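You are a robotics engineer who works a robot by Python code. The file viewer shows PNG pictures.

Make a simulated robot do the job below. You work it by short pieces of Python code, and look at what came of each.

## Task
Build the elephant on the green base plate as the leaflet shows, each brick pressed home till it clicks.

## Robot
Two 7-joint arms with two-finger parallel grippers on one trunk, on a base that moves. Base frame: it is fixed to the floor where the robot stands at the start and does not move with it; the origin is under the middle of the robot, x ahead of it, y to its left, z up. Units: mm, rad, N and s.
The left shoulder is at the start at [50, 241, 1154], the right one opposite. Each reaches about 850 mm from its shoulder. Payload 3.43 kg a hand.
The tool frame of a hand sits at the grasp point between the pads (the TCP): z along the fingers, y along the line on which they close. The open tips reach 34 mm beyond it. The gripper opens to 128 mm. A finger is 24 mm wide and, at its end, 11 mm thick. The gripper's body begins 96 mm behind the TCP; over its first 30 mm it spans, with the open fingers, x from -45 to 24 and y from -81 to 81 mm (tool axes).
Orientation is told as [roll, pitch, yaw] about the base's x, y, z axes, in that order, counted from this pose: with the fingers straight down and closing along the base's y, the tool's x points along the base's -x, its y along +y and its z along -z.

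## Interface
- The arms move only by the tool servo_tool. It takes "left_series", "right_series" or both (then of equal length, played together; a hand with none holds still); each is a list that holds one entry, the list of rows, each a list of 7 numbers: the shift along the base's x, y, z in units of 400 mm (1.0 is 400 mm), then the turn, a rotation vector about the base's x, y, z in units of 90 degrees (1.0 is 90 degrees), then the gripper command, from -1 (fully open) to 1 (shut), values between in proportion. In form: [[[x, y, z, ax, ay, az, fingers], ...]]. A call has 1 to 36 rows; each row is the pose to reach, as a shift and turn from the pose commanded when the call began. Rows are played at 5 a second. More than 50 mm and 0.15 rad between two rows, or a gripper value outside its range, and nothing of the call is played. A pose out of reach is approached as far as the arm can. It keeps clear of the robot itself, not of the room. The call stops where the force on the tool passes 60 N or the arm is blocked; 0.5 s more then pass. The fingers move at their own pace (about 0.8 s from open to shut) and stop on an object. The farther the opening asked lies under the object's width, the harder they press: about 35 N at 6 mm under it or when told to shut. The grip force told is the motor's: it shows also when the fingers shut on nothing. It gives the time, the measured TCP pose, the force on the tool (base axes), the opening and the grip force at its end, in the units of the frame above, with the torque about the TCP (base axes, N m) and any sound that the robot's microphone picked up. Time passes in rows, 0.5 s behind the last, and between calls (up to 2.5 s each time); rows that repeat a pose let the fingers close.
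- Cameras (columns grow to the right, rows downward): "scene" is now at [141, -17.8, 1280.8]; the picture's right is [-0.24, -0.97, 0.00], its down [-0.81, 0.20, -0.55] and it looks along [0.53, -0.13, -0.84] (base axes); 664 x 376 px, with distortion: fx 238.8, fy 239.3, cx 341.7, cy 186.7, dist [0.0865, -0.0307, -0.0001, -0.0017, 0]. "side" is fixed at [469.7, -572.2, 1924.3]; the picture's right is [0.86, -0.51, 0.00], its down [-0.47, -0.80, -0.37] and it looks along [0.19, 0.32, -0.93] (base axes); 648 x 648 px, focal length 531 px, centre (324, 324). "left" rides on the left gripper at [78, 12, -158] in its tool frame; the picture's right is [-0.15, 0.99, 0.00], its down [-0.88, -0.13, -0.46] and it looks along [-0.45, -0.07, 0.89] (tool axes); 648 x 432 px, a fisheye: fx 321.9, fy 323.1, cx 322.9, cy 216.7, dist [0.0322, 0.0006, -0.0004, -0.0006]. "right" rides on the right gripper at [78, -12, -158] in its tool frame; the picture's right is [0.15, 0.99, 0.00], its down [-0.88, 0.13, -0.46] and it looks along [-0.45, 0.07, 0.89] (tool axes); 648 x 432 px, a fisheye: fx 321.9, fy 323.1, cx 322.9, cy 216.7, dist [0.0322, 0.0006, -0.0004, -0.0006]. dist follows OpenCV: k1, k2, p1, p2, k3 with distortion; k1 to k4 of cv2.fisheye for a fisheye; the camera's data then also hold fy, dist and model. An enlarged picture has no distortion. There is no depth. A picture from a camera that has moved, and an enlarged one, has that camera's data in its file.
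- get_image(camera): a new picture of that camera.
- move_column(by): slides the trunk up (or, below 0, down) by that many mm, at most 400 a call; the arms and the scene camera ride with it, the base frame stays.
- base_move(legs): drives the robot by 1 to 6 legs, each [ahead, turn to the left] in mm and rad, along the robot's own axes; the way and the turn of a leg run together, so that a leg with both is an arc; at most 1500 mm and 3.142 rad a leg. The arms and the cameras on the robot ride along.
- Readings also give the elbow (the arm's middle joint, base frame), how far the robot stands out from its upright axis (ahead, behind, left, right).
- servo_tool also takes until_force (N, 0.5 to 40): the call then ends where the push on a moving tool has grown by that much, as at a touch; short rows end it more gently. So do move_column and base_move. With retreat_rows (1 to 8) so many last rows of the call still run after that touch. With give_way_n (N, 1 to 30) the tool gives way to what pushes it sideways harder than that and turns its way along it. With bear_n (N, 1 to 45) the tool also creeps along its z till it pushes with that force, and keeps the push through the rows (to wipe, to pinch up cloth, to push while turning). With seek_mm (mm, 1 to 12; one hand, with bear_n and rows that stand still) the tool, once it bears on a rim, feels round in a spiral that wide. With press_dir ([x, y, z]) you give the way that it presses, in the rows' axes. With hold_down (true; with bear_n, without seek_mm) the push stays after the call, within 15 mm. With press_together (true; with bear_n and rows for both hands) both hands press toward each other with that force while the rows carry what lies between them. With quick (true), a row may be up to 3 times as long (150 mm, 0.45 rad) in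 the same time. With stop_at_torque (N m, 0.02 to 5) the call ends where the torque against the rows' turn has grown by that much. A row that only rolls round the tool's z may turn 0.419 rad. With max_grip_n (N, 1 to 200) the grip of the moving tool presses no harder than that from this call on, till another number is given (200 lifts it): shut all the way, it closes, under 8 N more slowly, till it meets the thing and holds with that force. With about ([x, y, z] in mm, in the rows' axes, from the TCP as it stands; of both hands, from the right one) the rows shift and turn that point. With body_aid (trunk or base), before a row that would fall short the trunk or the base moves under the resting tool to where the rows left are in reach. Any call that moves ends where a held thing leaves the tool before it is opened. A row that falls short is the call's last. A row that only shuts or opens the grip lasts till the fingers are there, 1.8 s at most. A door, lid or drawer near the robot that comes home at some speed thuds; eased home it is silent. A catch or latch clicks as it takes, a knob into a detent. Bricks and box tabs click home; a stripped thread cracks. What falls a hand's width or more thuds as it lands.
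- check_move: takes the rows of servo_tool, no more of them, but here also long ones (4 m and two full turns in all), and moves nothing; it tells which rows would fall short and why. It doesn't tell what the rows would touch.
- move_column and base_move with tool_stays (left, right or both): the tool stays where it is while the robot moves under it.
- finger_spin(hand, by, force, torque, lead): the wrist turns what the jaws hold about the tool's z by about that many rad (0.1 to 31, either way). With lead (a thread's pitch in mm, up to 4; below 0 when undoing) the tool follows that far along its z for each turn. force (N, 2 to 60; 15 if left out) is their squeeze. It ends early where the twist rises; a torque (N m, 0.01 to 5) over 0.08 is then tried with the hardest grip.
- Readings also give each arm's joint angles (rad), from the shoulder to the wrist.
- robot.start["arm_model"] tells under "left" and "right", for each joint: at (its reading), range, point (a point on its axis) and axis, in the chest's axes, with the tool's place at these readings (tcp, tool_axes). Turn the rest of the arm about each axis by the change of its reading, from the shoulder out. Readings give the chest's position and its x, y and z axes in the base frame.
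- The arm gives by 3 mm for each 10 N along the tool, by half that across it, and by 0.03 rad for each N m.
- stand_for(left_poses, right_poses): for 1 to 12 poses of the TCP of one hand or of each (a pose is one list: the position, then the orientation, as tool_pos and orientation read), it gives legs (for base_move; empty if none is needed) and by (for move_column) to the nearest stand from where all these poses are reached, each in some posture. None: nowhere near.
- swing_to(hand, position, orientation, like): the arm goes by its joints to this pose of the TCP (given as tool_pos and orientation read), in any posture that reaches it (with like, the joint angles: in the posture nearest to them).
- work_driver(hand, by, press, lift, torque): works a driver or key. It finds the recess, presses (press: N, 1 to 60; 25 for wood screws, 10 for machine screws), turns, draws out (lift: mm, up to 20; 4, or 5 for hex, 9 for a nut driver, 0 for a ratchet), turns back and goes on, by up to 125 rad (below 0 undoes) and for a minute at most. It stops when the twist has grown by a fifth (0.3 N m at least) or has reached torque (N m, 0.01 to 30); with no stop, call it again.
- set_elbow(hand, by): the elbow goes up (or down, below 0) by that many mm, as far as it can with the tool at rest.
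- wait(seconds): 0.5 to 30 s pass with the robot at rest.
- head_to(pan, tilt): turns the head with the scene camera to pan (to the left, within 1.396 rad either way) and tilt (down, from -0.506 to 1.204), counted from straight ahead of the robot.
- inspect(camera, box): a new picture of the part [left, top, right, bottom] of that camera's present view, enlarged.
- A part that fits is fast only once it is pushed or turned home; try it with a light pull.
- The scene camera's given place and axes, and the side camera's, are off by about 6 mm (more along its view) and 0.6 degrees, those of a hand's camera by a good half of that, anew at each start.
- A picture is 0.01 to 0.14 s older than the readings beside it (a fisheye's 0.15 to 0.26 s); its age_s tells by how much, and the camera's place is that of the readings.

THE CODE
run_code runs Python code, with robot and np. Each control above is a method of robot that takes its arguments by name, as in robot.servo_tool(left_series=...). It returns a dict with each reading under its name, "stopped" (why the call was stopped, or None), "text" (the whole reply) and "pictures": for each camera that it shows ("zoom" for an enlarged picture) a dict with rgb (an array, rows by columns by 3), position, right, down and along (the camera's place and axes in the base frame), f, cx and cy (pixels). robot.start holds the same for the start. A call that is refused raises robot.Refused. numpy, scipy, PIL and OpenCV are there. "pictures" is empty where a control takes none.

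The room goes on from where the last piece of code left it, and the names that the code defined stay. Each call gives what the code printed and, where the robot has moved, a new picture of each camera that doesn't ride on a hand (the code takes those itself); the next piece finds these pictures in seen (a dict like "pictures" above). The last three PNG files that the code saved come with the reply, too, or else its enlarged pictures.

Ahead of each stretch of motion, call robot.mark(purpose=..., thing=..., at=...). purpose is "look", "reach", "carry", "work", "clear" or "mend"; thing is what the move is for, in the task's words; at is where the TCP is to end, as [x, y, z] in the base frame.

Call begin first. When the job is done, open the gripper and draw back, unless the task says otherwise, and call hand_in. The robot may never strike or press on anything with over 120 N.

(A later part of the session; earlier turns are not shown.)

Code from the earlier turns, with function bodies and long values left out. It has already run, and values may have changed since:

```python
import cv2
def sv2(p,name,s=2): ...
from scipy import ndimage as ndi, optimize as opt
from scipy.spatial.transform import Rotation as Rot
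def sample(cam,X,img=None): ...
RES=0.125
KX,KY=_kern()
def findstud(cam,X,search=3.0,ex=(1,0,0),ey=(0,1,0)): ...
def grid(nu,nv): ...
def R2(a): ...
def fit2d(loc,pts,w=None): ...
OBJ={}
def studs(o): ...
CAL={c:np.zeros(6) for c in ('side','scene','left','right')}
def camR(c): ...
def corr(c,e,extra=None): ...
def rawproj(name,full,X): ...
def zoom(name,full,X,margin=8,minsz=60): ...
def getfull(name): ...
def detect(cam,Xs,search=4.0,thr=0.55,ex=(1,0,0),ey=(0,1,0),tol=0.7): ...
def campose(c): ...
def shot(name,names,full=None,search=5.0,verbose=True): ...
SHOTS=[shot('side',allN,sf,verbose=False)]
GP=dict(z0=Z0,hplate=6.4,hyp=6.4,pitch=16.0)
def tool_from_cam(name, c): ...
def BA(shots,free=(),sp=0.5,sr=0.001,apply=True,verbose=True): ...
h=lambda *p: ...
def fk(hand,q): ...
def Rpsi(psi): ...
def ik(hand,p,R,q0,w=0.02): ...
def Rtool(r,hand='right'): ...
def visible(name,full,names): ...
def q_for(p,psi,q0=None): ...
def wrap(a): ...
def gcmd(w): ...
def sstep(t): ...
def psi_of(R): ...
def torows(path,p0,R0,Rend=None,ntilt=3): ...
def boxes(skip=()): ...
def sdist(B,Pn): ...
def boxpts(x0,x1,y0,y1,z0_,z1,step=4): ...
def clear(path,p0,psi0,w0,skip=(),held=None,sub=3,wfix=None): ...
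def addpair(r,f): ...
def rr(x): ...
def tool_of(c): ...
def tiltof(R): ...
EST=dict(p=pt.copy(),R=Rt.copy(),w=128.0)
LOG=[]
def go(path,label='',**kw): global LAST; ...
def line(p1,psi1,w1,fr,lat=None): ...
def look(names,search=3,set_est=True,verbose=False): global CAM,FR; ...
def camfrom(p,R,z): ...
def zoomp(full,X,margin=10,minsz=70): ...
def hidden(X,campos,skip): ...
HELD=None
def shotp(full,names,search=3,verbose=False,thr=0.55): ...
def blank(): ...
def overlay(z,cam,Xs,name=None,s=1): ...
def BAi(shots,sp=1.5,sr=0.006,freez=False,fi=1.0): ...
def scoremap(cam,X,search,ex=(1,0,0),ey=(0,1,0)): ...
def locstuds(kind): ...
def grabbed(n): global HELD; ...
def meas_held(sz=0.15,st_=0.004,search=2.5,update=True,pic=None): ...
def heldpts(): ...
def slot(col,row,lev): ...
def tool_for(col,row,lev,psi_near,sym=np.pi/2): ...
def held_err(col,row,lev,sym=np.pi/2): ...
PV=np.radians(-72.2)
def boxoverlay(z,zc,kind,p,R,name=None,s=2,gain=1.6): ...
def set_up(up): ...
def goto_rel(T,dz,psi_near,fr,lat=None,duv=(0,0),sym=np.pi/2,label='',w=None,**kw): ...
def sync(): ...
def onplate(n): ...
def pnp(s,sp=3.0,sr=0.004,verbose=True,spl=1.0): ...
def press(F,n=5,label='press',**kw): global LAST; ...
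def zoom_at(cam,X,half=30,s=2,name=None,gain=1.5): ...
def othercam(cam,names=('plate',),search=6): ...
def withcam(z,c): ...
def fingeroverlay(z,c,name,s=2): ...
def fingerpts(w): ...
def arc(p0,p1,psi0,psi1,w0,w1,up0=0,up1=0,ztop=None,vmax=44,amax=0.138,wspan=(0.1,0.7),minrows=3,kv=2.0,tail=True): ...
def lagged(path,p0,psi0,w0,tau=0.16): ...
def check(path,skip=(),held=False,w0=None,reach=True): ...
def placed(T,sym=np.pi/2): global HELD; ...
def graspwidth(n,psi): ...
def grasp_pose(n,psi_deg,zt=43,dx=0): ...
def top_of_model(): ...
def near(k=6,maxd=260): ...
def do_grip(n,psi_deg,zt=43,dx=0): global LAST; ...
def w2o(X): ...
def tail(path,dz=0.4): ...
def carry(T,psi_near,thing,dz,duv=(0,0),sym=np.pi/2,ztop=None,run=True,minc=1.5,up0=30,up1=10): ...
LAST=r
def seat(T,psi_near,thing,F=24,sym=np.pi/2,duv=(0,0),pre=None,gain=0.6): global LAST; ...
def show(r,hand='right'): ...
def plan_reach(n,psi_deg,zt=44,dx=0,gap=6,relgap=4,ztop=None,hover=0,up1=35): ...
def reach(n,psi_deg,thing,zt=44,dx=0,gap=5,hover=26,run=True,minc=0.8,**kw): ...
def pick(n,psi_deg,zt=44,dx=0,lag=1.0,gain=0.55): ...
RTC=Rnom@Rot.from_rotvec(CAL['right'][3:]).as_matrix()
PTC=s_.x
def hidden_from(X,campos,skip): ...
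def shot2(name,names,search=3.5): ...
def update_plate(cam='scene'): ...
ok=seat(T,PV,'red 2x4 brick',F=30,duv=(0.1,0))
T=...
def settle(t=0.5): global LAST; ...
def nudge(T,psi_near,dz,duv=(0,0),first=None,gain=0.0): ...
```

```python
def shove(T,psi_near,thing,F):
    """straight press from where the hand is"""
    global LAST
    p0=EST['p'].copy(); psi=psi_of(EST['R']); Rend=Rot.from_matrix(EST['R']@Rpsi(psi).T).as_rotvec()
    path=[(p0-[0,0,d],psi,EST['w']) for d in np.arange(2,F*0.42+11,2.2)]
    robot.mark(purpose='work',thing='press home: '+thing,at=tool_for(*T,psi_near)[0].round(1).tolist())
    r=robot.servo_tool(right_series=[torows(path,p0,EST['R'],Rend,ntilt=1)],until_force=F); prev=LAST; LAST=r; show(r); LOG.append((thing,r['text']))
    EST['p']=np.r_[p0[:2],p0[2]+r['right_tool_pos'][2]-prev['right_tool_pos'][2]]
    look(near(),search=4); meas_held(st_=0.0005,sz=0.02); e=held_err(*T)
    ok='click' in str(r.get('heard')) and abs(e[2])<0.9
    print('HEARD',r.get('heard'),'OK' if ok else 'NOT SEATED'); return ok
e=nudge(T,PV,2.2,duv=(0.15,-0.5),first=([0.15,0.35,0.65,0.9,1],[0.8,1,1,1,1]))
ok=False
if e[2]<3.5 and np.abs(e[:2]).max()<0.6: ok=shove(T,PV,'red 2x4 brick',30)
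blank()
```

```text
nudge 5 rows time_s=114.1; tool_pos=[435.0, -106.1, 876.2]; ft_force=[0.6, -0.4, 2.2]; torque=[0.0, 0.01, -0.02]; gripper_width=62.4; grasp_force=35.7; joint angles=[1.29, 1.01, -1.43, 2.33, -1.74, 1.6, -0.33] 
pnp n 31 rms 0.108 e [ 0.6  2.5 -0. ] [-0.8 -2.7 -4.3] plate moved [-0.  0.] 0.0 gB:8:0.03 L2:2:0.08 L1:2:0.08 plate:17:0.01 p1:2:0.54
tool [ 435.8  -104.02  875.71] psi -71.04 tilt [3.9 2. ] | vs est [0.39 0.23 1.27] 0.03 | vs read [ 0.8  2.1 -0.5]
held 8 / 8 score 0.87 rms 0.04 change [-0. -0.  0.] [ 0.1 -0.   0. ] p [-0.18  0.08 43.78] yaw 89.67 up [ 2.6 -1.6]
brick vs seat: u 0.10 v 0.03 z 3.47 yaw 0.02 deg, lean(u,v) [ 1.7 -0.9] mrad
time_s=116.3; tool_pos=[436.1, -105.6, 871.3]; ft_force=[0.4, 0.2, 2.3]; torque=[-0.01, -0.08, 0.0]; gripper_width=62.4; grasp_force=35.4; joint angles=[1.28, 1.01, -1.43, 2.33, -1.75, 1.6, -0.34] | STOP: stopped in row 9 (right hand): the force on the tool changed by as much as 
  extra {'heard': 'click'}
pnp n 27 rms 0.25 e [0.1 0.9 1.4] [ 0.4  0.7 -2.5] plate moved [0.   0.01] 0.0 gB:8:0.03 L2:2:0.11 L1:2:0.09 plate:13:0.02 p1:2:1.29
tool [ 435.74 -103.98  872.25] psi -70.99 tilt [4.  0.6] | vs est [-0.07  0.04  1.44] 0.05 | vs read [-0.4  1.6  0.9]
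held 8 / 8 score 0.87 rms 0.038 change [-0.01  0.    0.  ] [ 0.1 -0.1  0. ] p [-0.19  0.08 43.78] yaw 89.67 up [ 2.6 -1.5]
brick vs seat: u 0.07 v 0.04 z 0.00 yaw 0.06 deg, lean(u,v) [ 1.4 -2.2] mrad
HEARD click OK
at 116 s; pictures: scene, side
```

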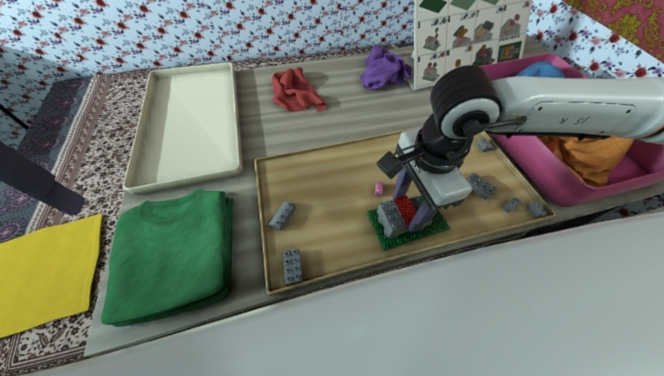

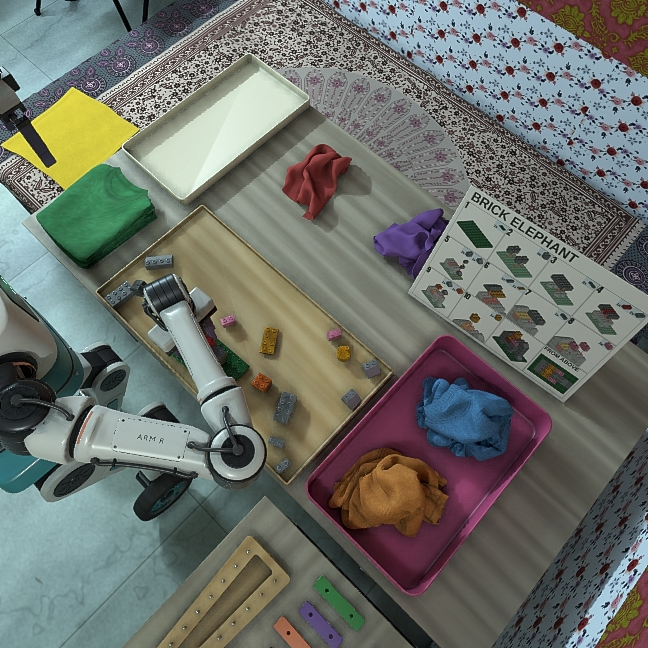

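```python
import types
src_pnp=None
def pnp(s,sp=3.0,sr=0.004,verbose=True,spl=1.0):
    X0=np.array([studs(OBJ[o[0]])[o[1]] for o in s['obs']]); uv=np.array([o[2:4] for o in s['obs']]); m=np.array([onplate(o[0]) for o in s['obs']])
    P_=OBJ['plate']; c0=np.array([P_['x'],P_['y']])
    if (~m).sum()<2: spl=0.01
    def res(e,raw=False):
        X=X0.copy(); X[m,:2]=(X0[m,:2]-c0)@R2(e[8]).T+c0+e[6:8]
        c=corr(s['pose'],CAL[s['cam']],e[:6]); Y=X-c['position']; zc=Y@c['along']
        d=((np.c_[Y@c['right'],Y@c['down']]/zc[:,None]-uv)*zc[:,None])
        if raw: return d
        d=d.ravel()/0.05
        return np.r_[d*np.sqrt(2/(np.sqrt(1+d*d)+1)),e/([sp]*3+[sr]*3+[spl,spl,spl/200])]
    e=opt.least_squares(res,np.zeros(9),x_scale=[1,1,1,.002,.002,.002,1,1,.01]).x; d=res(e,True); s['extra']=e[:6]
    P_['x']+=e[6];P_['y']+=e[7];P_['yaw']+=e[8]; sync()
    if verbose:
        per={}
        for o,di in zip(s['obs'],d): per.setdefault(o[0],[]).append(di)
        print('pnp n',len(X0),'rms',d.std().round(3),'e',e[:3].round(1),(e[3:6]*1000).round(1),'plate moved',e[6:8].round(2),np.degrees(e[8]).round(2),' '.join(f"{k}:{len(v)}:{np.abs(np.mean(v,0)).max():.2f}" for k,v in per.items()))
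    return corr(s['pose'],CAL[s['cam']],e[:6])
def place(T,psi_near,thing,F,duv=(0,0)):
    robot.mark(purpose='carry',thing='set on its studs: '+thing,at=tool_for(*T,psi_near)[0].round(1).tolist())
    e=nudge(T,psi_near,1.8,duv,first=([0.08,0.25,0.45,0.7,0.92,1],[0.7,1,1,1,1,1]))
    if e[2]<3.7 and np.abs(e[:2]).max()<0.6: return shove(T,psi_near,thing,F)
    print('NOT ON THE STUDS'); return False
placed(T)
if reach('gC',-48.9,'grey 2x4 brick (front of the back)',zt=44,gap=5,ztop=912):
    T=(5.5,2.5,38.4)
    if pick('gC',-48.9):
        update_plate()
        if carry(T,PV,'grey 2x4 brick (front of the back)',8,duv=(2.5,0),ztop=908): ok=place(T,PV,'grey 2x4 brick (front of the back)',30,duv=(0.1,-0.2))
sv2(FR,'a.png')
```

```text
14 rows; clearance [(3.9, 'red'), (13.1, 'gC')]
every row is in reach
at grasp (17.0, 't1')
reach 14 rows time_s=119.2; tool_pos=[533.3, -305.2, 852.9]; ft_force=[0.5, 1.1, 0.0]; torque=[-0.02, -0.01, 0.0]; gripper_width=73.6; grasp_force=0.0; joint angles=[1.18, 1.48, -1.37, 1.97, -1.68, 1.42, -1.53] 
pnp n 23 rms 0.047 e [0.4 2.4 0.7] [2.  1.6 2.2] plate moved [0. 0.] 0.0 or:4:0.06 gC:8:0.05 t1:1:0.06 t2:2:0.04 yp:8:0.01
tool [ 533.81 -302.44  853.6 ] psi -48.85 tilt [-1.5  5.2] | vs est [-0.54 -0.14 -0.06] 0.06 | vs read [0.5 2.8 0.7]
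pick move [  0.54   0.14 -25.94] -0.06
pick 7 rows time_s=121.4; tool_pos=[535.3, -305.1, 829.0]; ft_force=[0.8, -0.1, -0.1]; torque=[-0.01, -0.01, 0.0]; gripper_width=62.4; grasp_force=35.6; joint angles=[1.13, 1.47, -1.4, 1.96, -1.72, 1.34, -1.52] 
pnp n 16 rms 0.019 e [-0.3  1.9  1.8] [-0.7  0.7 -0. ] plate moved [0. 0.] 0.0 or:4:0.02 t1:2:0.02 t2:2:0.02 yp:8:0.00
tool [ 534.67 -301.97  828.41] psi -48.9 tilt [-3.5 -6.2] | vs est [0.32 0.33 0.75] 0.0 | vs read [-0.6  3.1 -0.6]
held 8 / 8 score 0.79 rms 0.081 change [0.19 0.69 0.  ] [ 0.  -0.1  3.1] p [ 0.45  0.12 44.75] yaw 90.18 up [-6.6  2.4]
scene pnp n 69 rms 0.045 e [ 0.3 -0.2  0.2] [-0.4  0.3 -0.4] plate moved [-0.84  0.26] 0.15 plate:25:0.00 gB:8:0.04 red:8:0.02 L1:2:0.05 L2:2:0.06 p1:2:0.04 or:4:0.07 yp:8:0.02 t1:2:0.06 gA:8:0.02
14 rows; clearance [(22.4, 't1'), (2.3, 'red')]
every row is in reach
carry 14 rows time_s=124.3; tool_pos=[445.2, -139.0, 882.7]; ft_force=[0.1, -0.6, -0.1]; torque=[0.0, 0.01, 0.04]; gripper_width=62.4; grasp_force=34.9; joint angles=[1.26, 1.14, -1.38, 2.34, -1.72, 1.6, -0.46] 
pnp n 37 rms 0.038 e [0.3 2.2 1. ] [-0.9  0.1  0.4] plate moved [-0.    0.09] -0.0 gB:8:0.02 red:8:0.01 plate:11:0.02 p1:2:0.04 yp:4:0.02 or:4:0.04
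tool [ 446.37 -136.43  882.23] psi -70.31 tilt [0.7 1. ] | vs est [ 0.16 -0.02  1.02] 0.08 | vs read [ 1.2  2.6 -0.5]
held 8 / 8 score 0.81 rms 0.051 change [-0.09 -0.08  0.  ] [ 0.  -0.1 -1.5] p [ 0.36  0.04 44.75] yaw 90.09 up [-6.5  2.4]
brick vs seat: u 2.41 v -0.10 z 9.02 yaw 0.17 deg, lean(u,v) [7.5 3.2] mrad
nudge 6 rows time_s=125.7; tool_pos=[444.6, -136.5, 876.7]; ft_force=[-0.3, -0.3, 5.7]; torque=[-0.02, 0.0, -0.05]; gripper_width=62.4; grasp_force=35.3; joint angles=[1.25, 1.13, -1.38, 2.33, -1.74, 1.59, -0.45] 
pnp n 35 rms 0.041 e [-0.2  2.5  1.1] [-0.2  0.3  1.2] plate moved [-0.2  -0.39] -0.08 gB:8:0.03 red:8:0.03 plate:11:0.02 p1:2:0.04 yp:3:0.04 or:3:0.06
tool [ 445.45 -134.66  876.59] psi -70.48 tilt [1.3 0.2] | vs est [-0.06 -0.37  1.58] -0.01 | vs read [ 0.9  1.8 -0.1]
held 8 / 8 score 0.82 rms 0.046 change [-0.01  0.    0.  ] [ 0.  -0.1 -0.1] p [ 0.35  0.04 44.75] yaw 90.09 up [-6.5  2.5]
brick vs seat: u 0.13 v 0.01 z 3.37 yaw 0.09 deg, lean(u,v) [7.7 2.2] mrad
time_s=128.0; tool_pos=[444.6, -136.7, 873.2]; ft_force=[0.9, 0.6, 4.5]; torque=[-0.12, -0.06, -0.06]; gripper_width=62.4; grasp_force=35.2; joint angles=[1.24, 1.13, -1.38, 2.34, -1.76, 1.59, -0.45] | STOP: stopped in row 9 (right hand): the force on the tool changed by as much as 
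  extra {'heard': 'click'}
pnp n 34 rms 0.032 e [-0.5  2.3 -0.1] [ 1.8 -2.6 -0.8] plate moved [1.04 0.34] 0.13 gB:8:0.01 red:8:0.01 plate:11:0.00 p1:2:0.04 yp:3:0.03 or:2:0.08
tool [ 446.22 -134.19  872.93] psi -70.51 tilt [-0.3 -7.4] | vs est [ 0.77  0.47 -0.16] -0.03 | vs read [ 1.6  2.5 -0.3]
held 8 / 8 score 0.85 rms 0.044 change [-0.05  0.04  0.  ] [ 0.1 -0.1 -1.4] p [ 0.29  0.08 44.75] yaw 90.0 up [-6.4  2.5]
brick vs seat: u 0.15 v 0.09 z -0.29 yaw 0.01 deg, lean(u,v) [ 3.6 -4.3] mrad
HEARD click OK
at 128 s; pictures: scene, side, a.png
```

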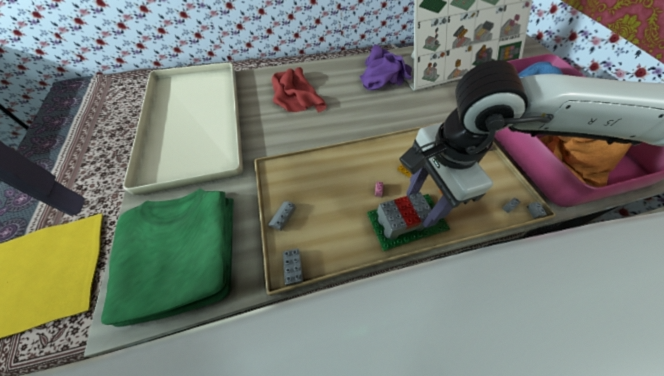

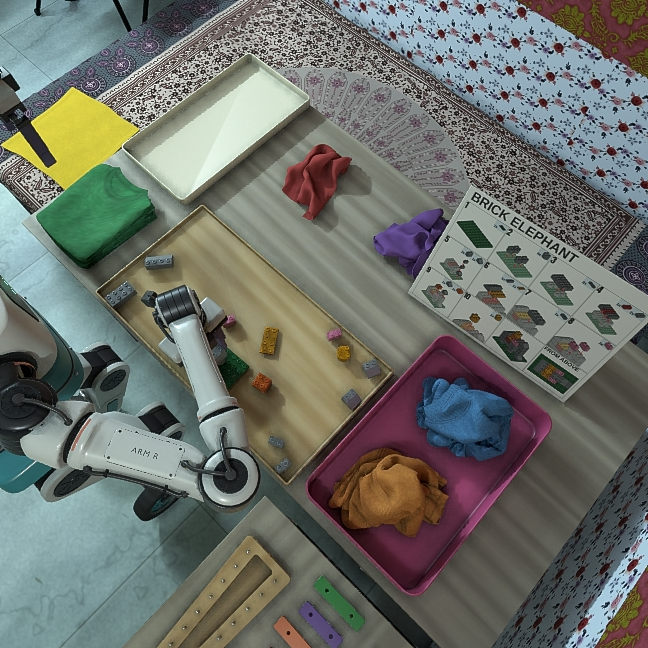

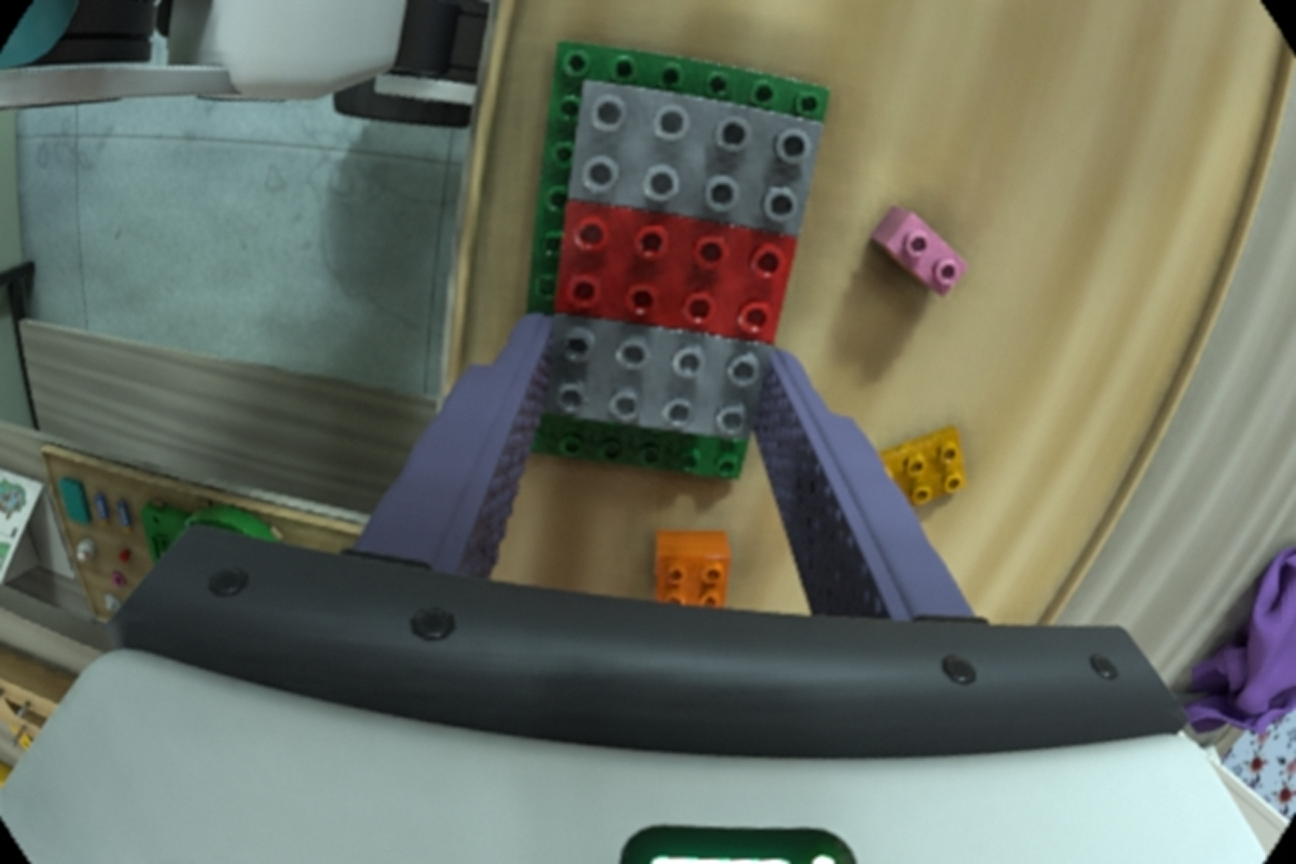

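```python
placed(T)
if reach('sB',-77.6,'grey 2x2 slope (tip of the trunk)',zt=43.5,gap=5,ztop=910):
    T=(8.5,2.5,0)
    if pick('sB',-77.6,zt=43.5):
        update_plate(); carry(T,PV,'grey 2x2 slope (tip of the trunk)',8,ztop=868)
sv2(FR,'a.png')
```

```text
16 rows; clearance [(3.7, 'gC'), (12.7, 'sB')]
every row is in reach
at grasp (6.5, 'wall2')
reach 16 rows time_s=131.2; tool_pos=[666.1, -360.0, 854.7]; ft_force=[0.0, -0.4, -0.1]; torque=[-0.01, 0.03, -0.02]; gripper_width=41.9; grasp_force=0.0; joint angles=[1.27, 1.18, -1.34, 1.27, -1.66, 1.5, -1.44] 
pnp n 8 rms 0.02 e [1.1 1.8 0.3] [1.5 3.2 0.9] plate moved [0. 0.] 0.0 sB:2:0.01 ry:4:0.01 sA:2:0.01
tool [ 668.2  -357.66  855.02] psi -77.5 tilt [0.7 8.4] | vs est [-0.5   0.05  1.86] 0.1 | vs read [2.1 2.3 0.3]
pick move [  0.5   -0.05 -27.86] -0.1
pick 7 rows time_s=133.2; tool_pos=[667.5, -360.9, 826.7]; ft_force=[0.1, 0.0, 0.2]; torque=[-0.02, 0.03, -0.02]; gripper_width=30.4; grasp_force=35.2; joint angles=[1.22, 1.17, -1.35, 1.26, -1.67, 1.42, -1.44] 
pnp n 10 rms 0.026 e [0.5 3.5 0.3] [ 0.  -0.8 -0.7] plate moved [0. 0.] 0.0 ry:4:0.00 sA:2:0.01 t1:2:0.05 t2:2:0.03
tool [ 667.99 -357.82  827.25] psi -77.61 tilt [-0.2 -1.3] | vs est [-0.71 -0.11  0.09] -0.0 | vs read [0.5 3.1 0.6]
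held 2 / 2 score 0.78 rms 0.005 change [ 0.25 -0.63  0.  ] [ 0.  -0.  -8.9] p [ 0.22  0.04 43.59] yaw 89.49 up [-0.5  1.2]
scene pnp n 69 rms 0.049 e [ 0.3 -0.1  0.2] [-0.6  0.2 -0.4] plate moved [-1.38 -0.28] -0.04 plate:21:0.00 gB:8:0.05 gC:8:0.07 red:8:0.04 p1:2:0.01 or:4:0.10 yp:8:0.00 t1:2:0.04 gA:8:0.02
14 rows; clearance [(4.2, 'wall2'), (17.1, 'or'), (3.6, 'plate')]
every row is in reach
carry 14 rows time_s=136.2; tool_pos=[460.5, -181.1, 842.2]; ft_force=[0.7, -0.4, -0.2]; torque=[0.0, 0.0, 0.02]; gripper_width=30.4; grasp_force=34.9; joint angles=[1.13, 1.27, -1.39, 2.28, -1.83, 1.47, -0.62] 
pnp n 29 rms 0.037 e [0.4 2.7 2. ] [-0.2 -1.6  0.1] plate moved [0.01 0.07] 0.04 plate:2:0.10 red:8:0.01 gC:8:0.01 p1:2:0.03 or:1:0.03 yp:8:0.01
tool [ 461.28 -179.13  842.67] psi -71.33 tilt [ 1.9 -1.3] | vs est [0.33 0.43 1.02] -0.25 | vs read [0.8 2.  0.5]
held 2 / 2 score 0.7 rms 0.105 change [-0.36 -0.03  0.  ] [ 0. -0.  4.] p [-0.13  0.01 43.59] yaw 89.72 up [-0.5  1.2]
brick vs seat: u 0.04 v 0.37 z 9.02 yaw -0.52 deg, lean(u,v) [ 1.9 -0.7] mrad
at 136 s; pictures: scene, side, a.png
```

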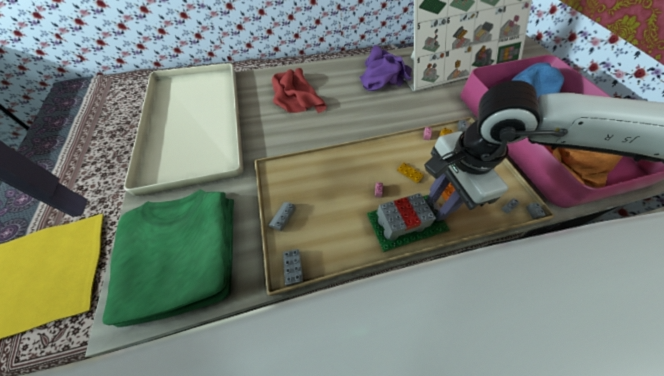

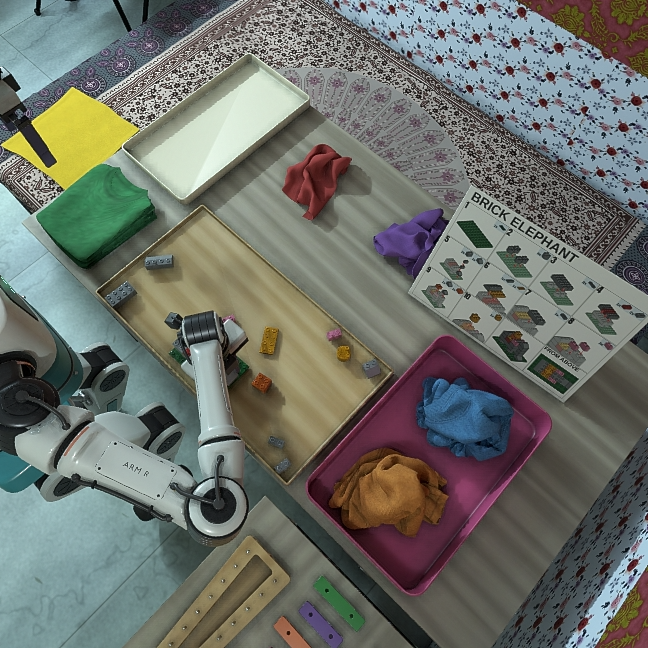

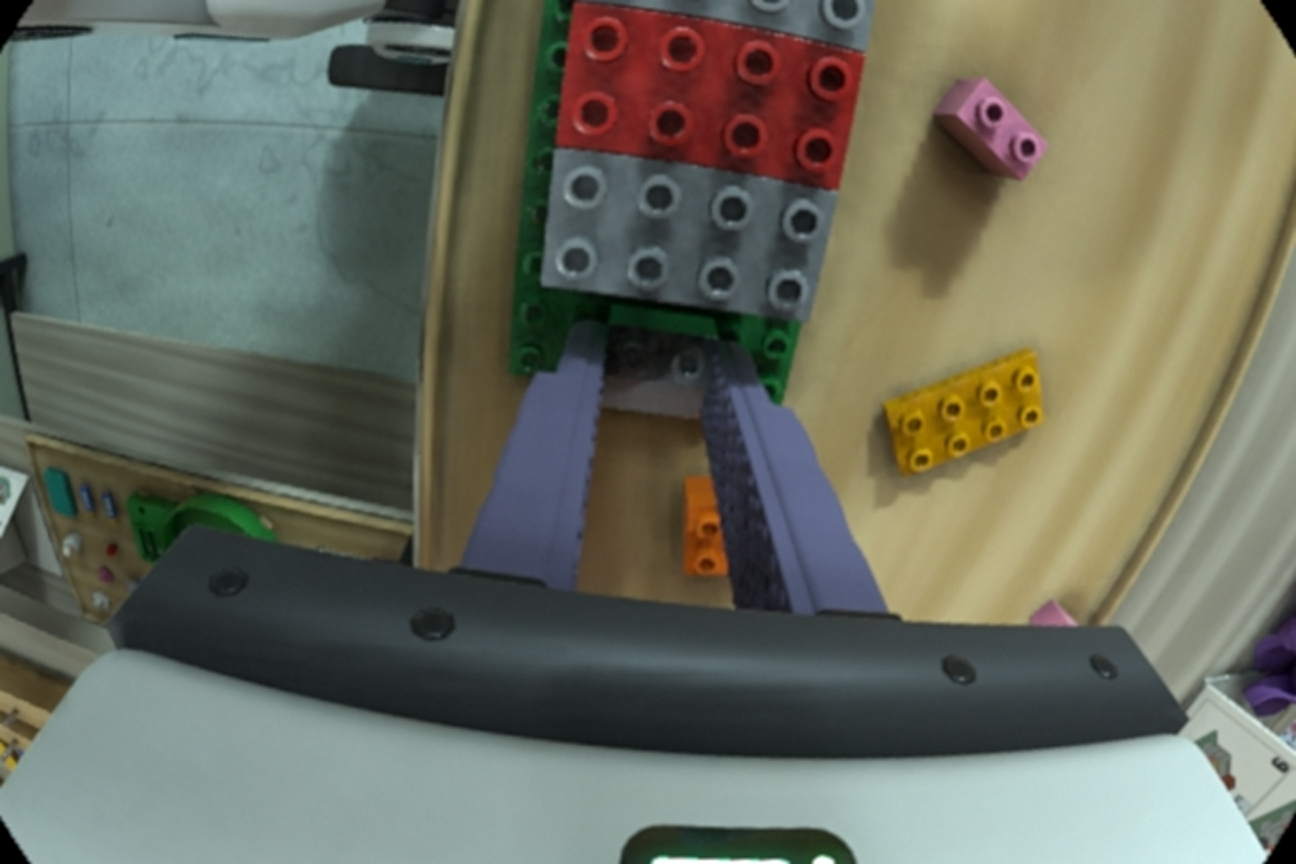

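```python
def meas_held(sz=0.02,st_=0.0005,search=2.5,update=True,pic=None,sxy=3):
    kind=OBJ[HELD['n']]['kind']; L=locstuds(kind)
    Xs=(L@HELD['R'].T+HELD['p'])@EST['R'].T+EST['p']
    z=zoomp(FR,Xs,margin=12); zc=camfrom(EST['p'],EST['R'],z); Rw=EST['R']@HELD['R']
    det=detect(zc,Xs,search,0.5,Rw[:,0],Rw[:,1])
    if len(det)<2: print('held: only',len(det),'studs seen; kept'); return
    idx=[d[0] for d in det]; uv=np.array([[(d[2][0]-z['cx'])/z['f'],(d[2][1]-z['cy'])/z['f']] for d in det])
    yaw0=(np.arctan2(HELD['R'][1,0],HELD['R'][0,0])+np.pi/4)%(np.pi/2)-np.pi/4
    def res(e,raw=False):
        R=Rot.from_rotvec(e[3:]).as_matrix()@HELD['R']; Y=(L[idx]@R.T+HELD['p']+e[:3]-PTC)@RTC
        d=(Y[:,:2]/Y[:,2:]-uv)*Y[:,2:]
        if raw: return d
        d=d.ravel()/0.06
        return np.r_[d*np.sqrt(2/(np.sqrt(1+d*d)+1)),e/[sxy,sxy,sz,st_,st_,0.1],(yaw0+e[5]+0.002)/(0.003 if kind!='rnd' else 1)]
    e=opt.least_squares(res,np.zeros(6),x_scale=[1,1,1,.002,.002,.002]).x
    p=HELD['p']+e[:3]; R=Rot.from_rotvec(e[3:]).as_matrix()@HELD['R']
    print('held',len(idx),'/',len(L),'score',round(min(d[3] for d in det),2),'rms',res(e,True).std().round(3),'change',e[:3].round(2),(e[3:]*1000).round(1),'p',p.round(2),'yaw',np.degrees(np.arctan2(R[1,0],R[0,0])).round(2),'up',(R[:2,2]*1000).round(1))
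    if update: HELD['p']=p;HELD['R']=R
    if pic: boxoverlay(z,zc,kind,EST['p']+EST['R']@p,EST['R']@R,pic,2,2.0)
meas_held(pic='b.png'); HELD['p'][0]=0.05; held_err(*T)
ok=place(T,PV,'grey 2x2 slope (tip of the trunk)',24,duv=(0,-0.2)); sv2(FR,'a.png')
```

```text
held 2 / 2 score 0.7 rms 0.107 change [-0.   -0.02  0.  ] [ 0.  -0.   2.5] p [-0.14 -0.01 43.6 ] yaw 89.86 up [-0.5  1.2]
brick vs seat: u -0.14 v 0.36 z 9.02 yaw -0.66 deg, lean(u,v) [ 1.9 -0.7] mrad
nudge 6 rows time_s=137.5; tool_pos=[460.6, -181.9, 836.9]; ft_force=[0.4, -1.0, 4.9]; torque=[0.02, 0.03, -0.07]; gripper_width=30.4; grasp_force=35.0; joint angles=[1.12, 1.27, -1.4, 2.28, -1.84, 1.46, -0.62] 
pnp n 29 rms 0.042 e [0.3 2.2 0.8] [-1.2  1.5  1.1] plate moved [-0.1  -0.16] -0.13 plate:2:0.12 red:8:0.01 gC:8:0.00 p1:2:0.04 or:1:0.06 yp:8:0.02
tool [ 460.52 -179.62  836.9 ] psi -70.86 tilt [ 1.9 -1.3] | vs est [-0.28 -0.17  1.44] -0.19 | vs read [-0.1  2.3  0. ]
held 2 / 2 score 0.64 rms 0.114 change [-0.22 -0.02  0.  ] [ 0.  -0.  -0.4] p [-0.17 -0.03 43.6 ] yaw 89.83 up [-0.5  1.2]
brick vs seat: u 0.17 v -0.25 z 3.24 yaw -0.04 deg, lean(u,v) [ 1.8 -0.7] mrad
time_s=139.5; tool_pos=[459.9, -181.8, 833.4]; ft_force=[-0.4, -0.2, 3.7]; torque=[-0.08, -0.07, -0.04]; gripper_width=30.4; grasp_force=34.8; joint angles=[1.11, 1.26, -1.4, 2.27, -1.85, 1.46, -0.63] | STOP: stopped in row 7 (right hand): the force on the tool changed by as much as 
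  extra {'heard': 'click'}
pnp n 29 rms 0.04 e [0.7 2.4 0.2] [-0. -1. -2.] plate moved [ 0.58 -0.34] 0.1 plate:2:0.13 red:8:0.01 gC:8:0.01 p1:2:0.03 or:1:0.04 yp:8:0.02
tool [ 461.27 -179.82  833.53] psi -70.88 tilt [-0.4 -1. ] | vs est [ 0.75 -0.2   0.13] -0.02 | vs read [1.4 2.  0.1]
held 2 / 2 score 0.6 rms 0.122 change [-0.02  0.01  0.  ] [ 0.  -0.  -0.1] p [-0.19 -0.02 43.6 ] yaw 89.83 up [-0.5  1.2]
brick vs seat: u 0.19 v -0.20 z -0.12 yaw -0.15 deg, lean(u,v) [-0.2  0.4] mrad
HEARD click OK
at 140 s; pictures: scene, side, b.png, a.png
```

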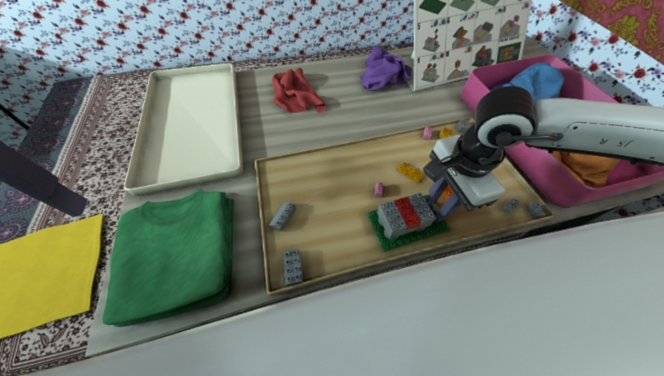

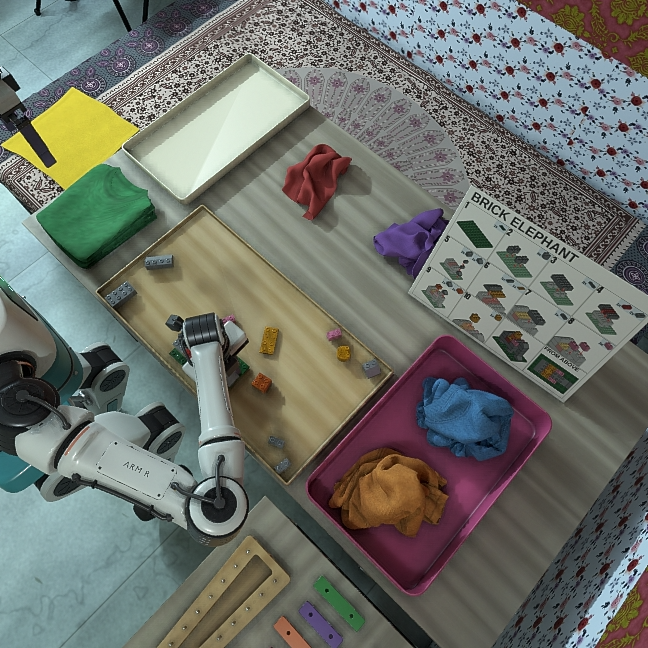

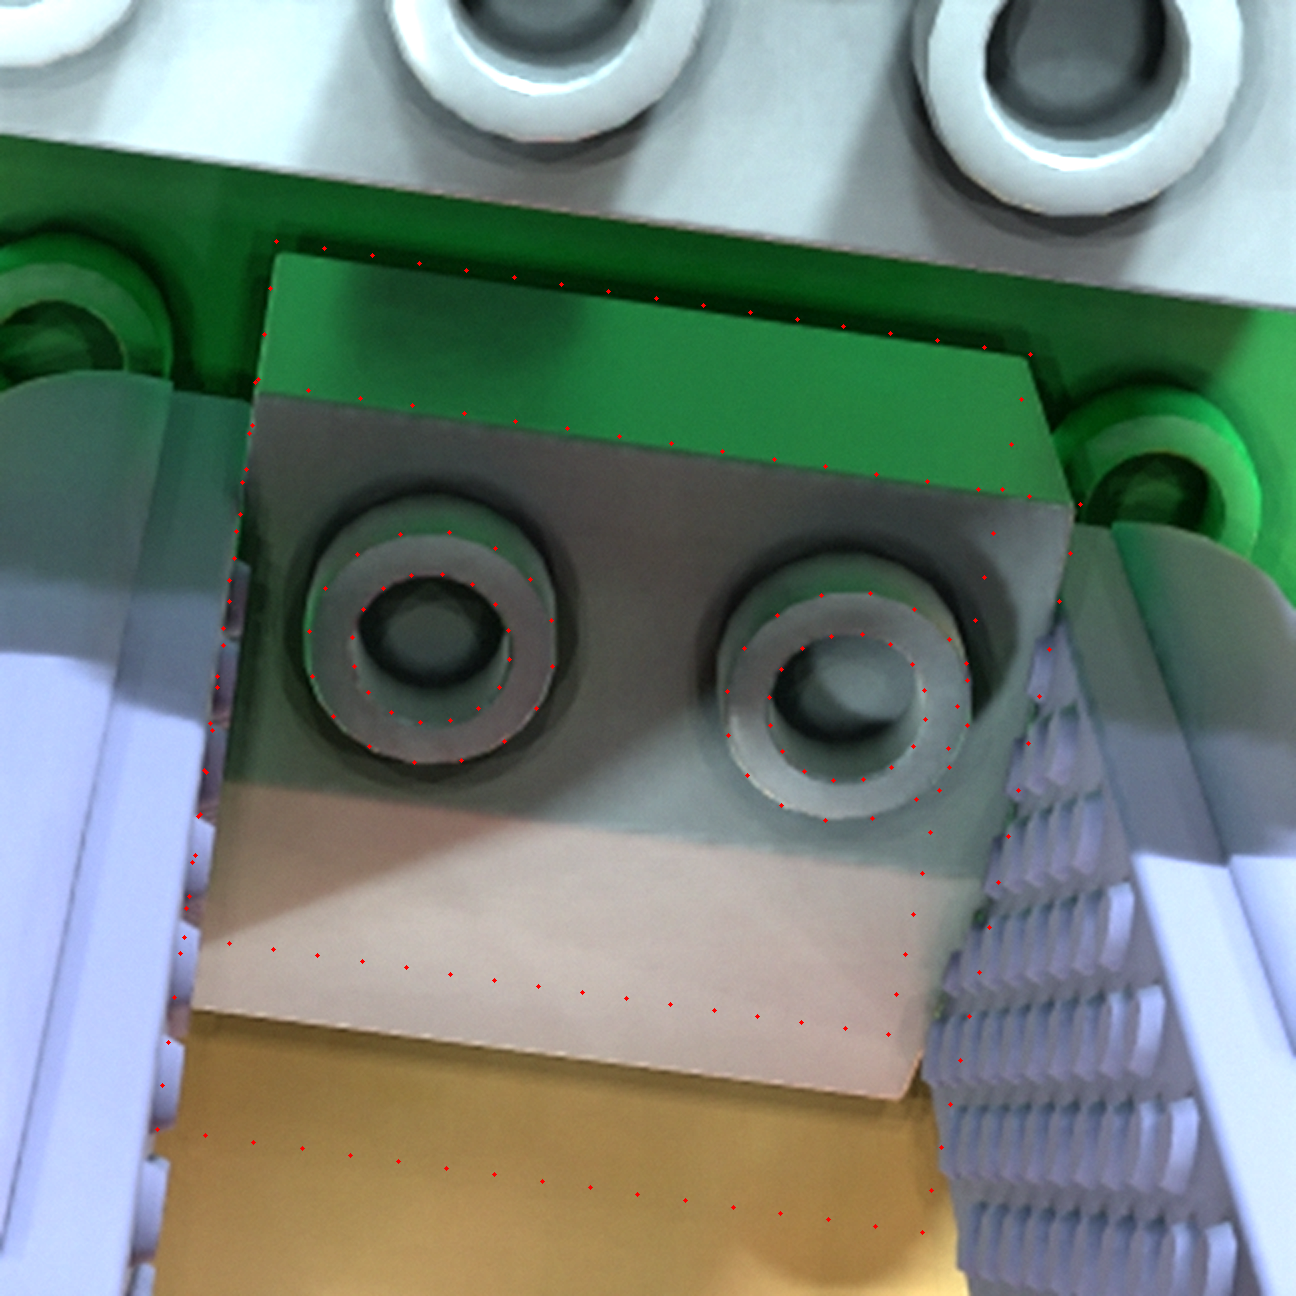

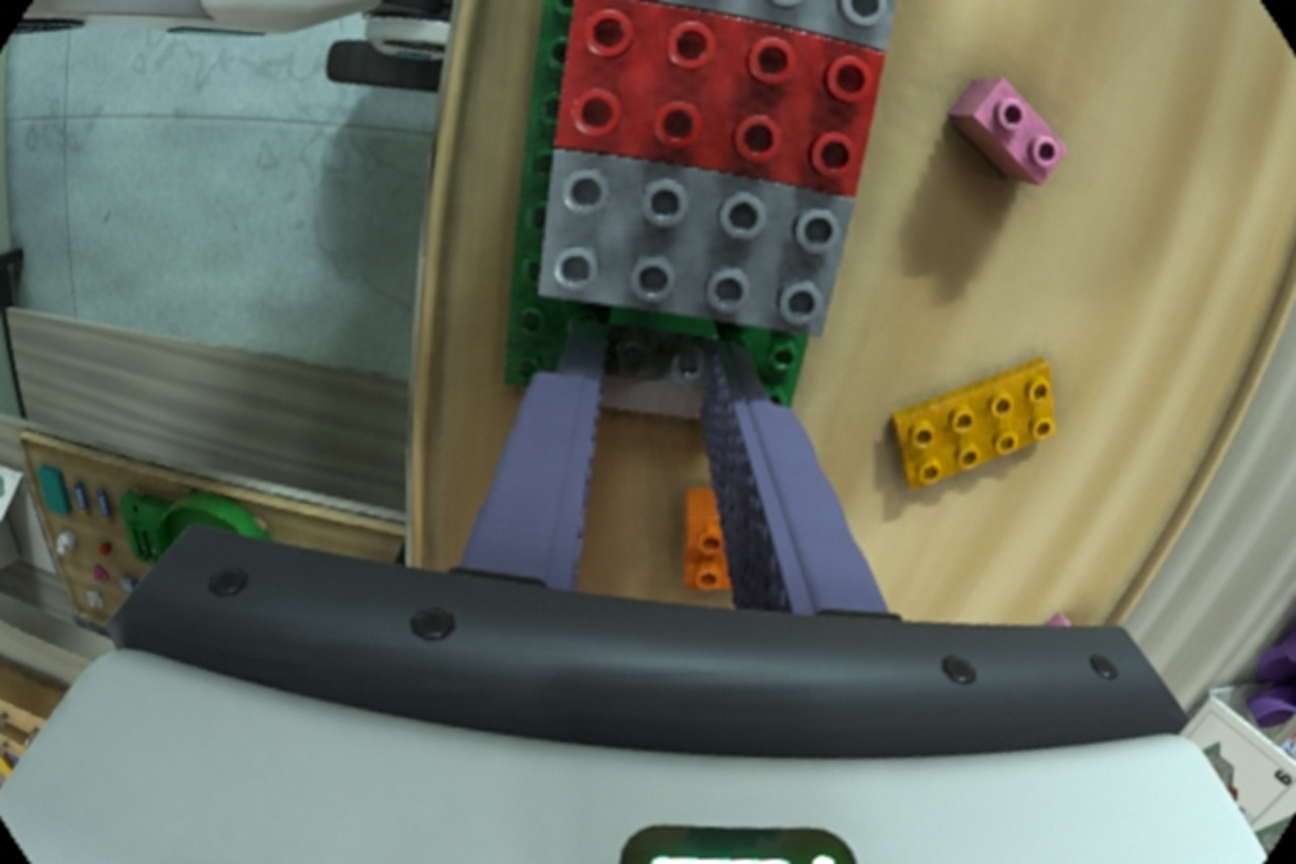

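```python
placed(T)
if reach('t1',-141.2,'first grey 1x2 brick (trunk)',zt=44,gap=5,ztop=868):
    FRt1a=FR; CAMt1a=CAM
    Zrim1=zoomp(FR,np.array([[OBJ['t2']['x'],OBJ['t2']['y'],GP['z0']+10]]),margin=38)
    T=(8,2.5,19.2)
    if pick('t1',-141.2):
        Zrim2=zoomp(FR,np.array([[OBJ['t2']['x'],OBJ['t2']['y'],GP['z0']+10]]),margin=38); CAMt1b=CAM
        Zrim3,_=zoom_at('side',[OBJ['t2']['x'],OBJ['t2']['y'],GP['z0']+10],half=38,name='c.png',gain=1.2)
        update_plate(); carry(T,PV,'first grey 1x2 brick (trunk)',8,ztop=882)
        if Zrim1 is not None: sv2(Zrim1,'b.png')
sv2(FR,'a.png')
```

```text
18 rows; clearance [(2.8, 'plate'), (3.7, 'sB'), (23.2, 'or'), (13.1, 't1')]
every row is in reach
at grasp (10.6, 't2')
reach 18 rows time_s=143.5; tool_pos=[482.1, -359.9, 853.0]; ft_force=[-0.6, 0.6, 0.3]; torque=[0.01, -0.02, 0.02]; gripper_width=41.3; grasp_force=0.1; joint angles=[1.05, 1.73, -1.34, 2.08, -1.63, 1.29, -0.06] 
pnp n 2 rms 0.038 e [ 2.3  2.9 -1.7] [-0.6  2.3 -5.6] plate moved [-0. -0.] 0.0 sB:2:0.00
tool [ 483.61 -356.75  852.85] psi -141.27 tilt [3.8 7. ] | vs est [ 0.07  0.74 -0.81] -0.06 | vs read [ 1.5  3.2 -0.2]
pick move [ -0.07  -0.74 -25.19] 0.06
pick 7 rows time_s=145.5; tool_pos=[481.3, -360.7, 828.7]; ft_force=[-0.2, -0.2, -0.1]; torque=[0.02, -0.01, 0.02]; gripper_width=30.5; grasp_force=35.0; joint angles=[1.01, 1.71, -1.38, 2.06, -1.68, 1.21, -0.04] 
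Traceback (most recent call last):
  File "code63", line 7, in <module>
    if pick('t1',-141.2):
       ~~~~^^^^^^^^^^^^^
  File "code50", line 9, in pick
    look([m for m in near() if m!=n]); grabbed(n); meas_held(st_=0.0005,sz=0.02)
    ~~~~^^^^^^^^^^^^^^^^^^^^^^^^^^^^^
  File "code25", line 25, in look
    s=shotp(FR,names,search,verbose); c=pnp(s); p,R=tool_of(c)
                                        ~~~^^^
  File "code60", line 7, in pnp
    if (~m).sum()<2: spl=0.01
        ^^
TypeError: ufunc 'invert' not supported for the input types, and the inputs could not be safely coerced to any supported types according to the casting rule ''safe''
at 146 s; pictures: scene, side, 823_zoom.png, 824_zoom.png, 825_zoom.png
```

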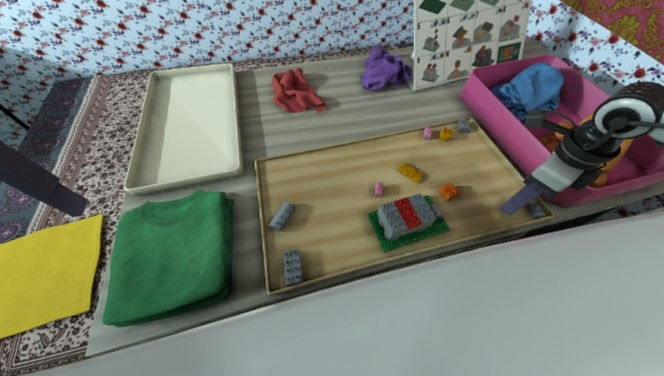

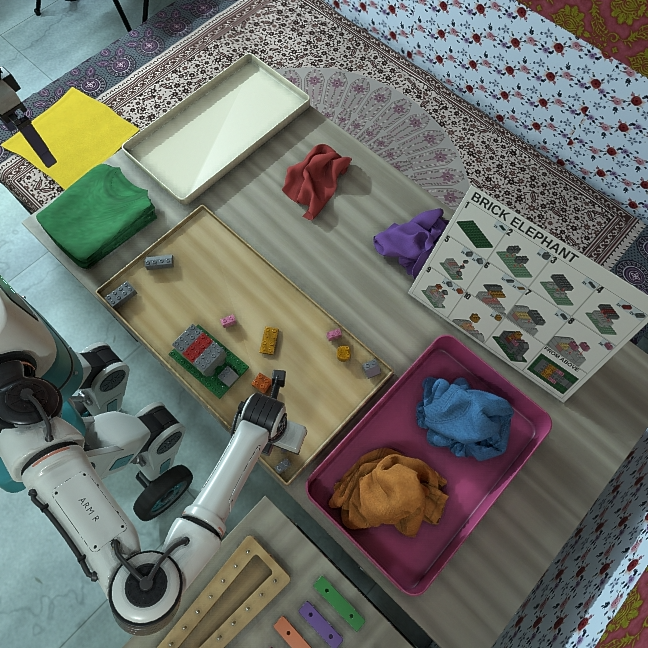

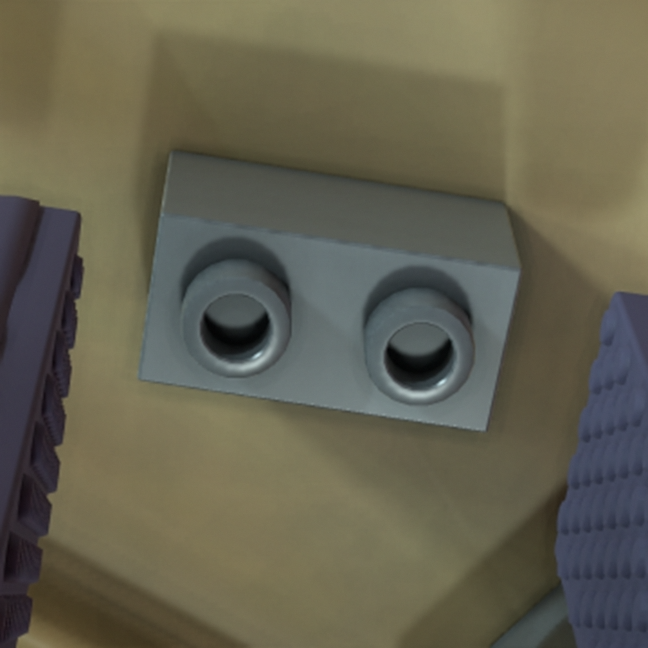

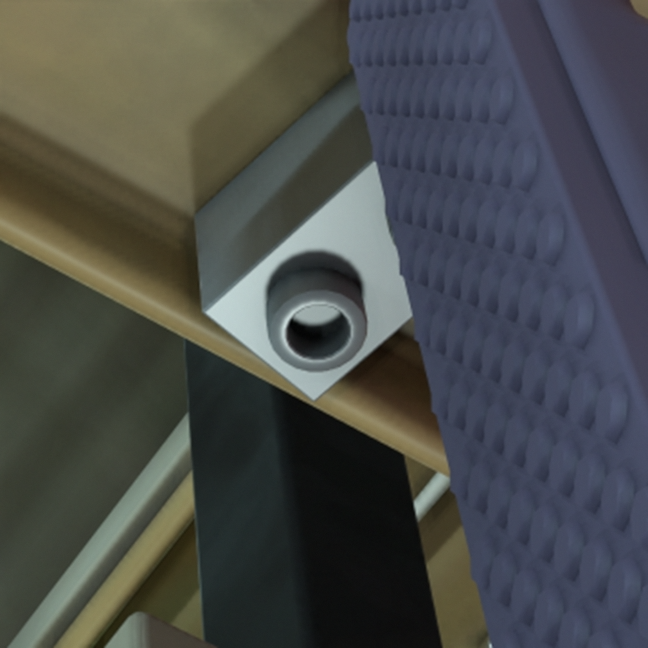

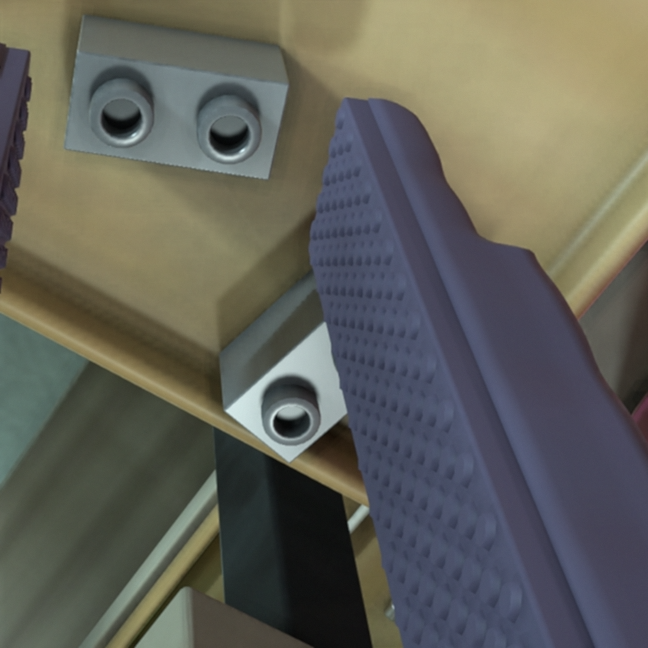

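```python
def _kern2():
    a=np.arange(-5.5,5.5+1e-6,RES); xx,yy=np.meshgrid(a,a); r=np.hypot(xx,yy)+1e-9
    w=np.exp(-(r-3.0)**2/(2*0.15**2))/3.0+0.8*np.exp(-(r-4.65)**2/(2*0.15**2))/4.65; w/=w.sum()
    return (w*(xx**2-yy**2)/r**2).astype(np.float32),(w*2*xx*yy/r**2).astype(np.float32)
K2C,K2S=_kern2()
def scoremap(cam,X,search,ex=(1,0,0),ey=(0,1,0)):
    n=int(round((5.5+search)/RES)); a=np.arange(-n,n+1)*RES
    ex=np.array(ex,float);ey=np.array(ey,float)
    G=np.asarray(X,float)+a[None,:,None]*ex+a[:,None,None]*ey
    p=sample(cam,G).astype(np.float32)
    g=np.log(p.mean(-1)+4); g=cv2.GaussianBlur(g,(0,0),1.2)
    gx=cv2.Sobel(g,cv2.CV_32F,1,0)/8/RES; gy=cv2.Sobel(g,cv2.CV_32F,0,1)/8/RES
    m=np.hypot(gx,gy); s=1/np.sqrt(m*m+0.3**2)
    a_=cv2.matchTemplate(gx*s,KX,cv2.TM_CCORR)+cv2.matchTemplate(gy*s,KY,cv2.TM_CCORR)
    if a_.max()>0.62: return a_
    s2=1/(m*m+0.2**2)
    b_=cv2.matchTemplate((gx*gx-gy*gy)*s2,K2C,cv2.TM_CCORR)+cv2.matchTemplate(2*gx*gy*s2,K2S,cv2.TM_CCORR)
    return b_ if b_.max()>a_.max() else a_
def near(k=6,maxd=300):
    cp_=EST['p']+EST['R']@PTC; fc=camfrom(EST['p'],EST['R'],FR); out=[]
    for n,o in OBJ.items():
        if o.get('gone'): continue
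        X=studs(o); v=X.mean(0)-cp_; uv=rawproj('right',fc,X)
        ok=((uv[:,0]>15)&(uv[:,0]<633)&(uv[:,1]>8)&(uv[:,1]<300)).sum()
        if ok and np.hypot(v[0],v[1])<maxd and v@fc['along']/np.linalg.norm(v)>0.55: out.append((np.hypot(v[0],v[1]),n))
    out.sort(); loose=[n for d,n in out if not onplate(n)][:k]
    return [n for d,n in out if onplate(n)]+loose
def look(names,search=3,set_est=True,verbose=False):
    global FR,CAM
    FR=getfull('right'); addpair(LAST,FR)
    s=shotp(FR,names,search,verbose)
    if len(s['obs'])<2:
        print('too few studs; using the readings'); c=corr(FR,CAL['right'],np.array([1.2,2.3,0.5,0,0,0]))
    else: c=pnp(s)
    p,R=tool_of(c)
    print('tool',p.round(2),'psi',np.degrees(psi_of(R)).round(2),'tilt',tiltof(R),'| vs est',(p-EST['p']).round(2),np.degrees(psi_of(R)-psi_of(EST['R'])).round(2),'| vs read',(p-LAST['right_tool_pos']).round(1))
    if set_est: EST['p']=p;EST['R']=R
    CAM=c; SHOTS.append(s); return s
update_plate('side')
print(near()); look([m for m in near() if m!='t1'],verbose=True); grabbed('t1'); meas_held(pic='b.png'); sv2(FR,'a.png')
```

```text
side pnp n 68 rms 0.039 e [-0.3 -0.7 -0.3] [ 0.5 -0.3  0.2] plate moved [-1.35 -0.27] 0.44 plate:20:0.01 gB:8:0.06 gC:8:0.05 red:8:0.01 sB:2:0.13 p1:2:0.05 or:4:0.01 yp:8:0.01 gA:8:0.01
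['sB', 't1', 't2']
sB 2 / 2 [1.25 0.01] [0.05 0.05] 0.85
pnp n 2 rms 0.013 e [1.4 2.1 0.3] [ 0.1  1.4 -2.8] plate moved [-0. -0.] 0.0 sB:2:0.00
tool [ 483.12 -358.38  829.43] psi -141.09 tilt [-0.3 -2.9] | vs est [-0.42 -0.9   1.77] 0.12 | vs read [1.8 2.3 0.7]
held 2 / 2 score 0.65 rms 0.201 change [-0.62  0.36  0.  ] [ 0.   0.  -5.9] p [ 0.18 -0.17 45.77] yaw 89.79 up [2.1 2.1]
at 146 s; pictures: b.png, a.png
```

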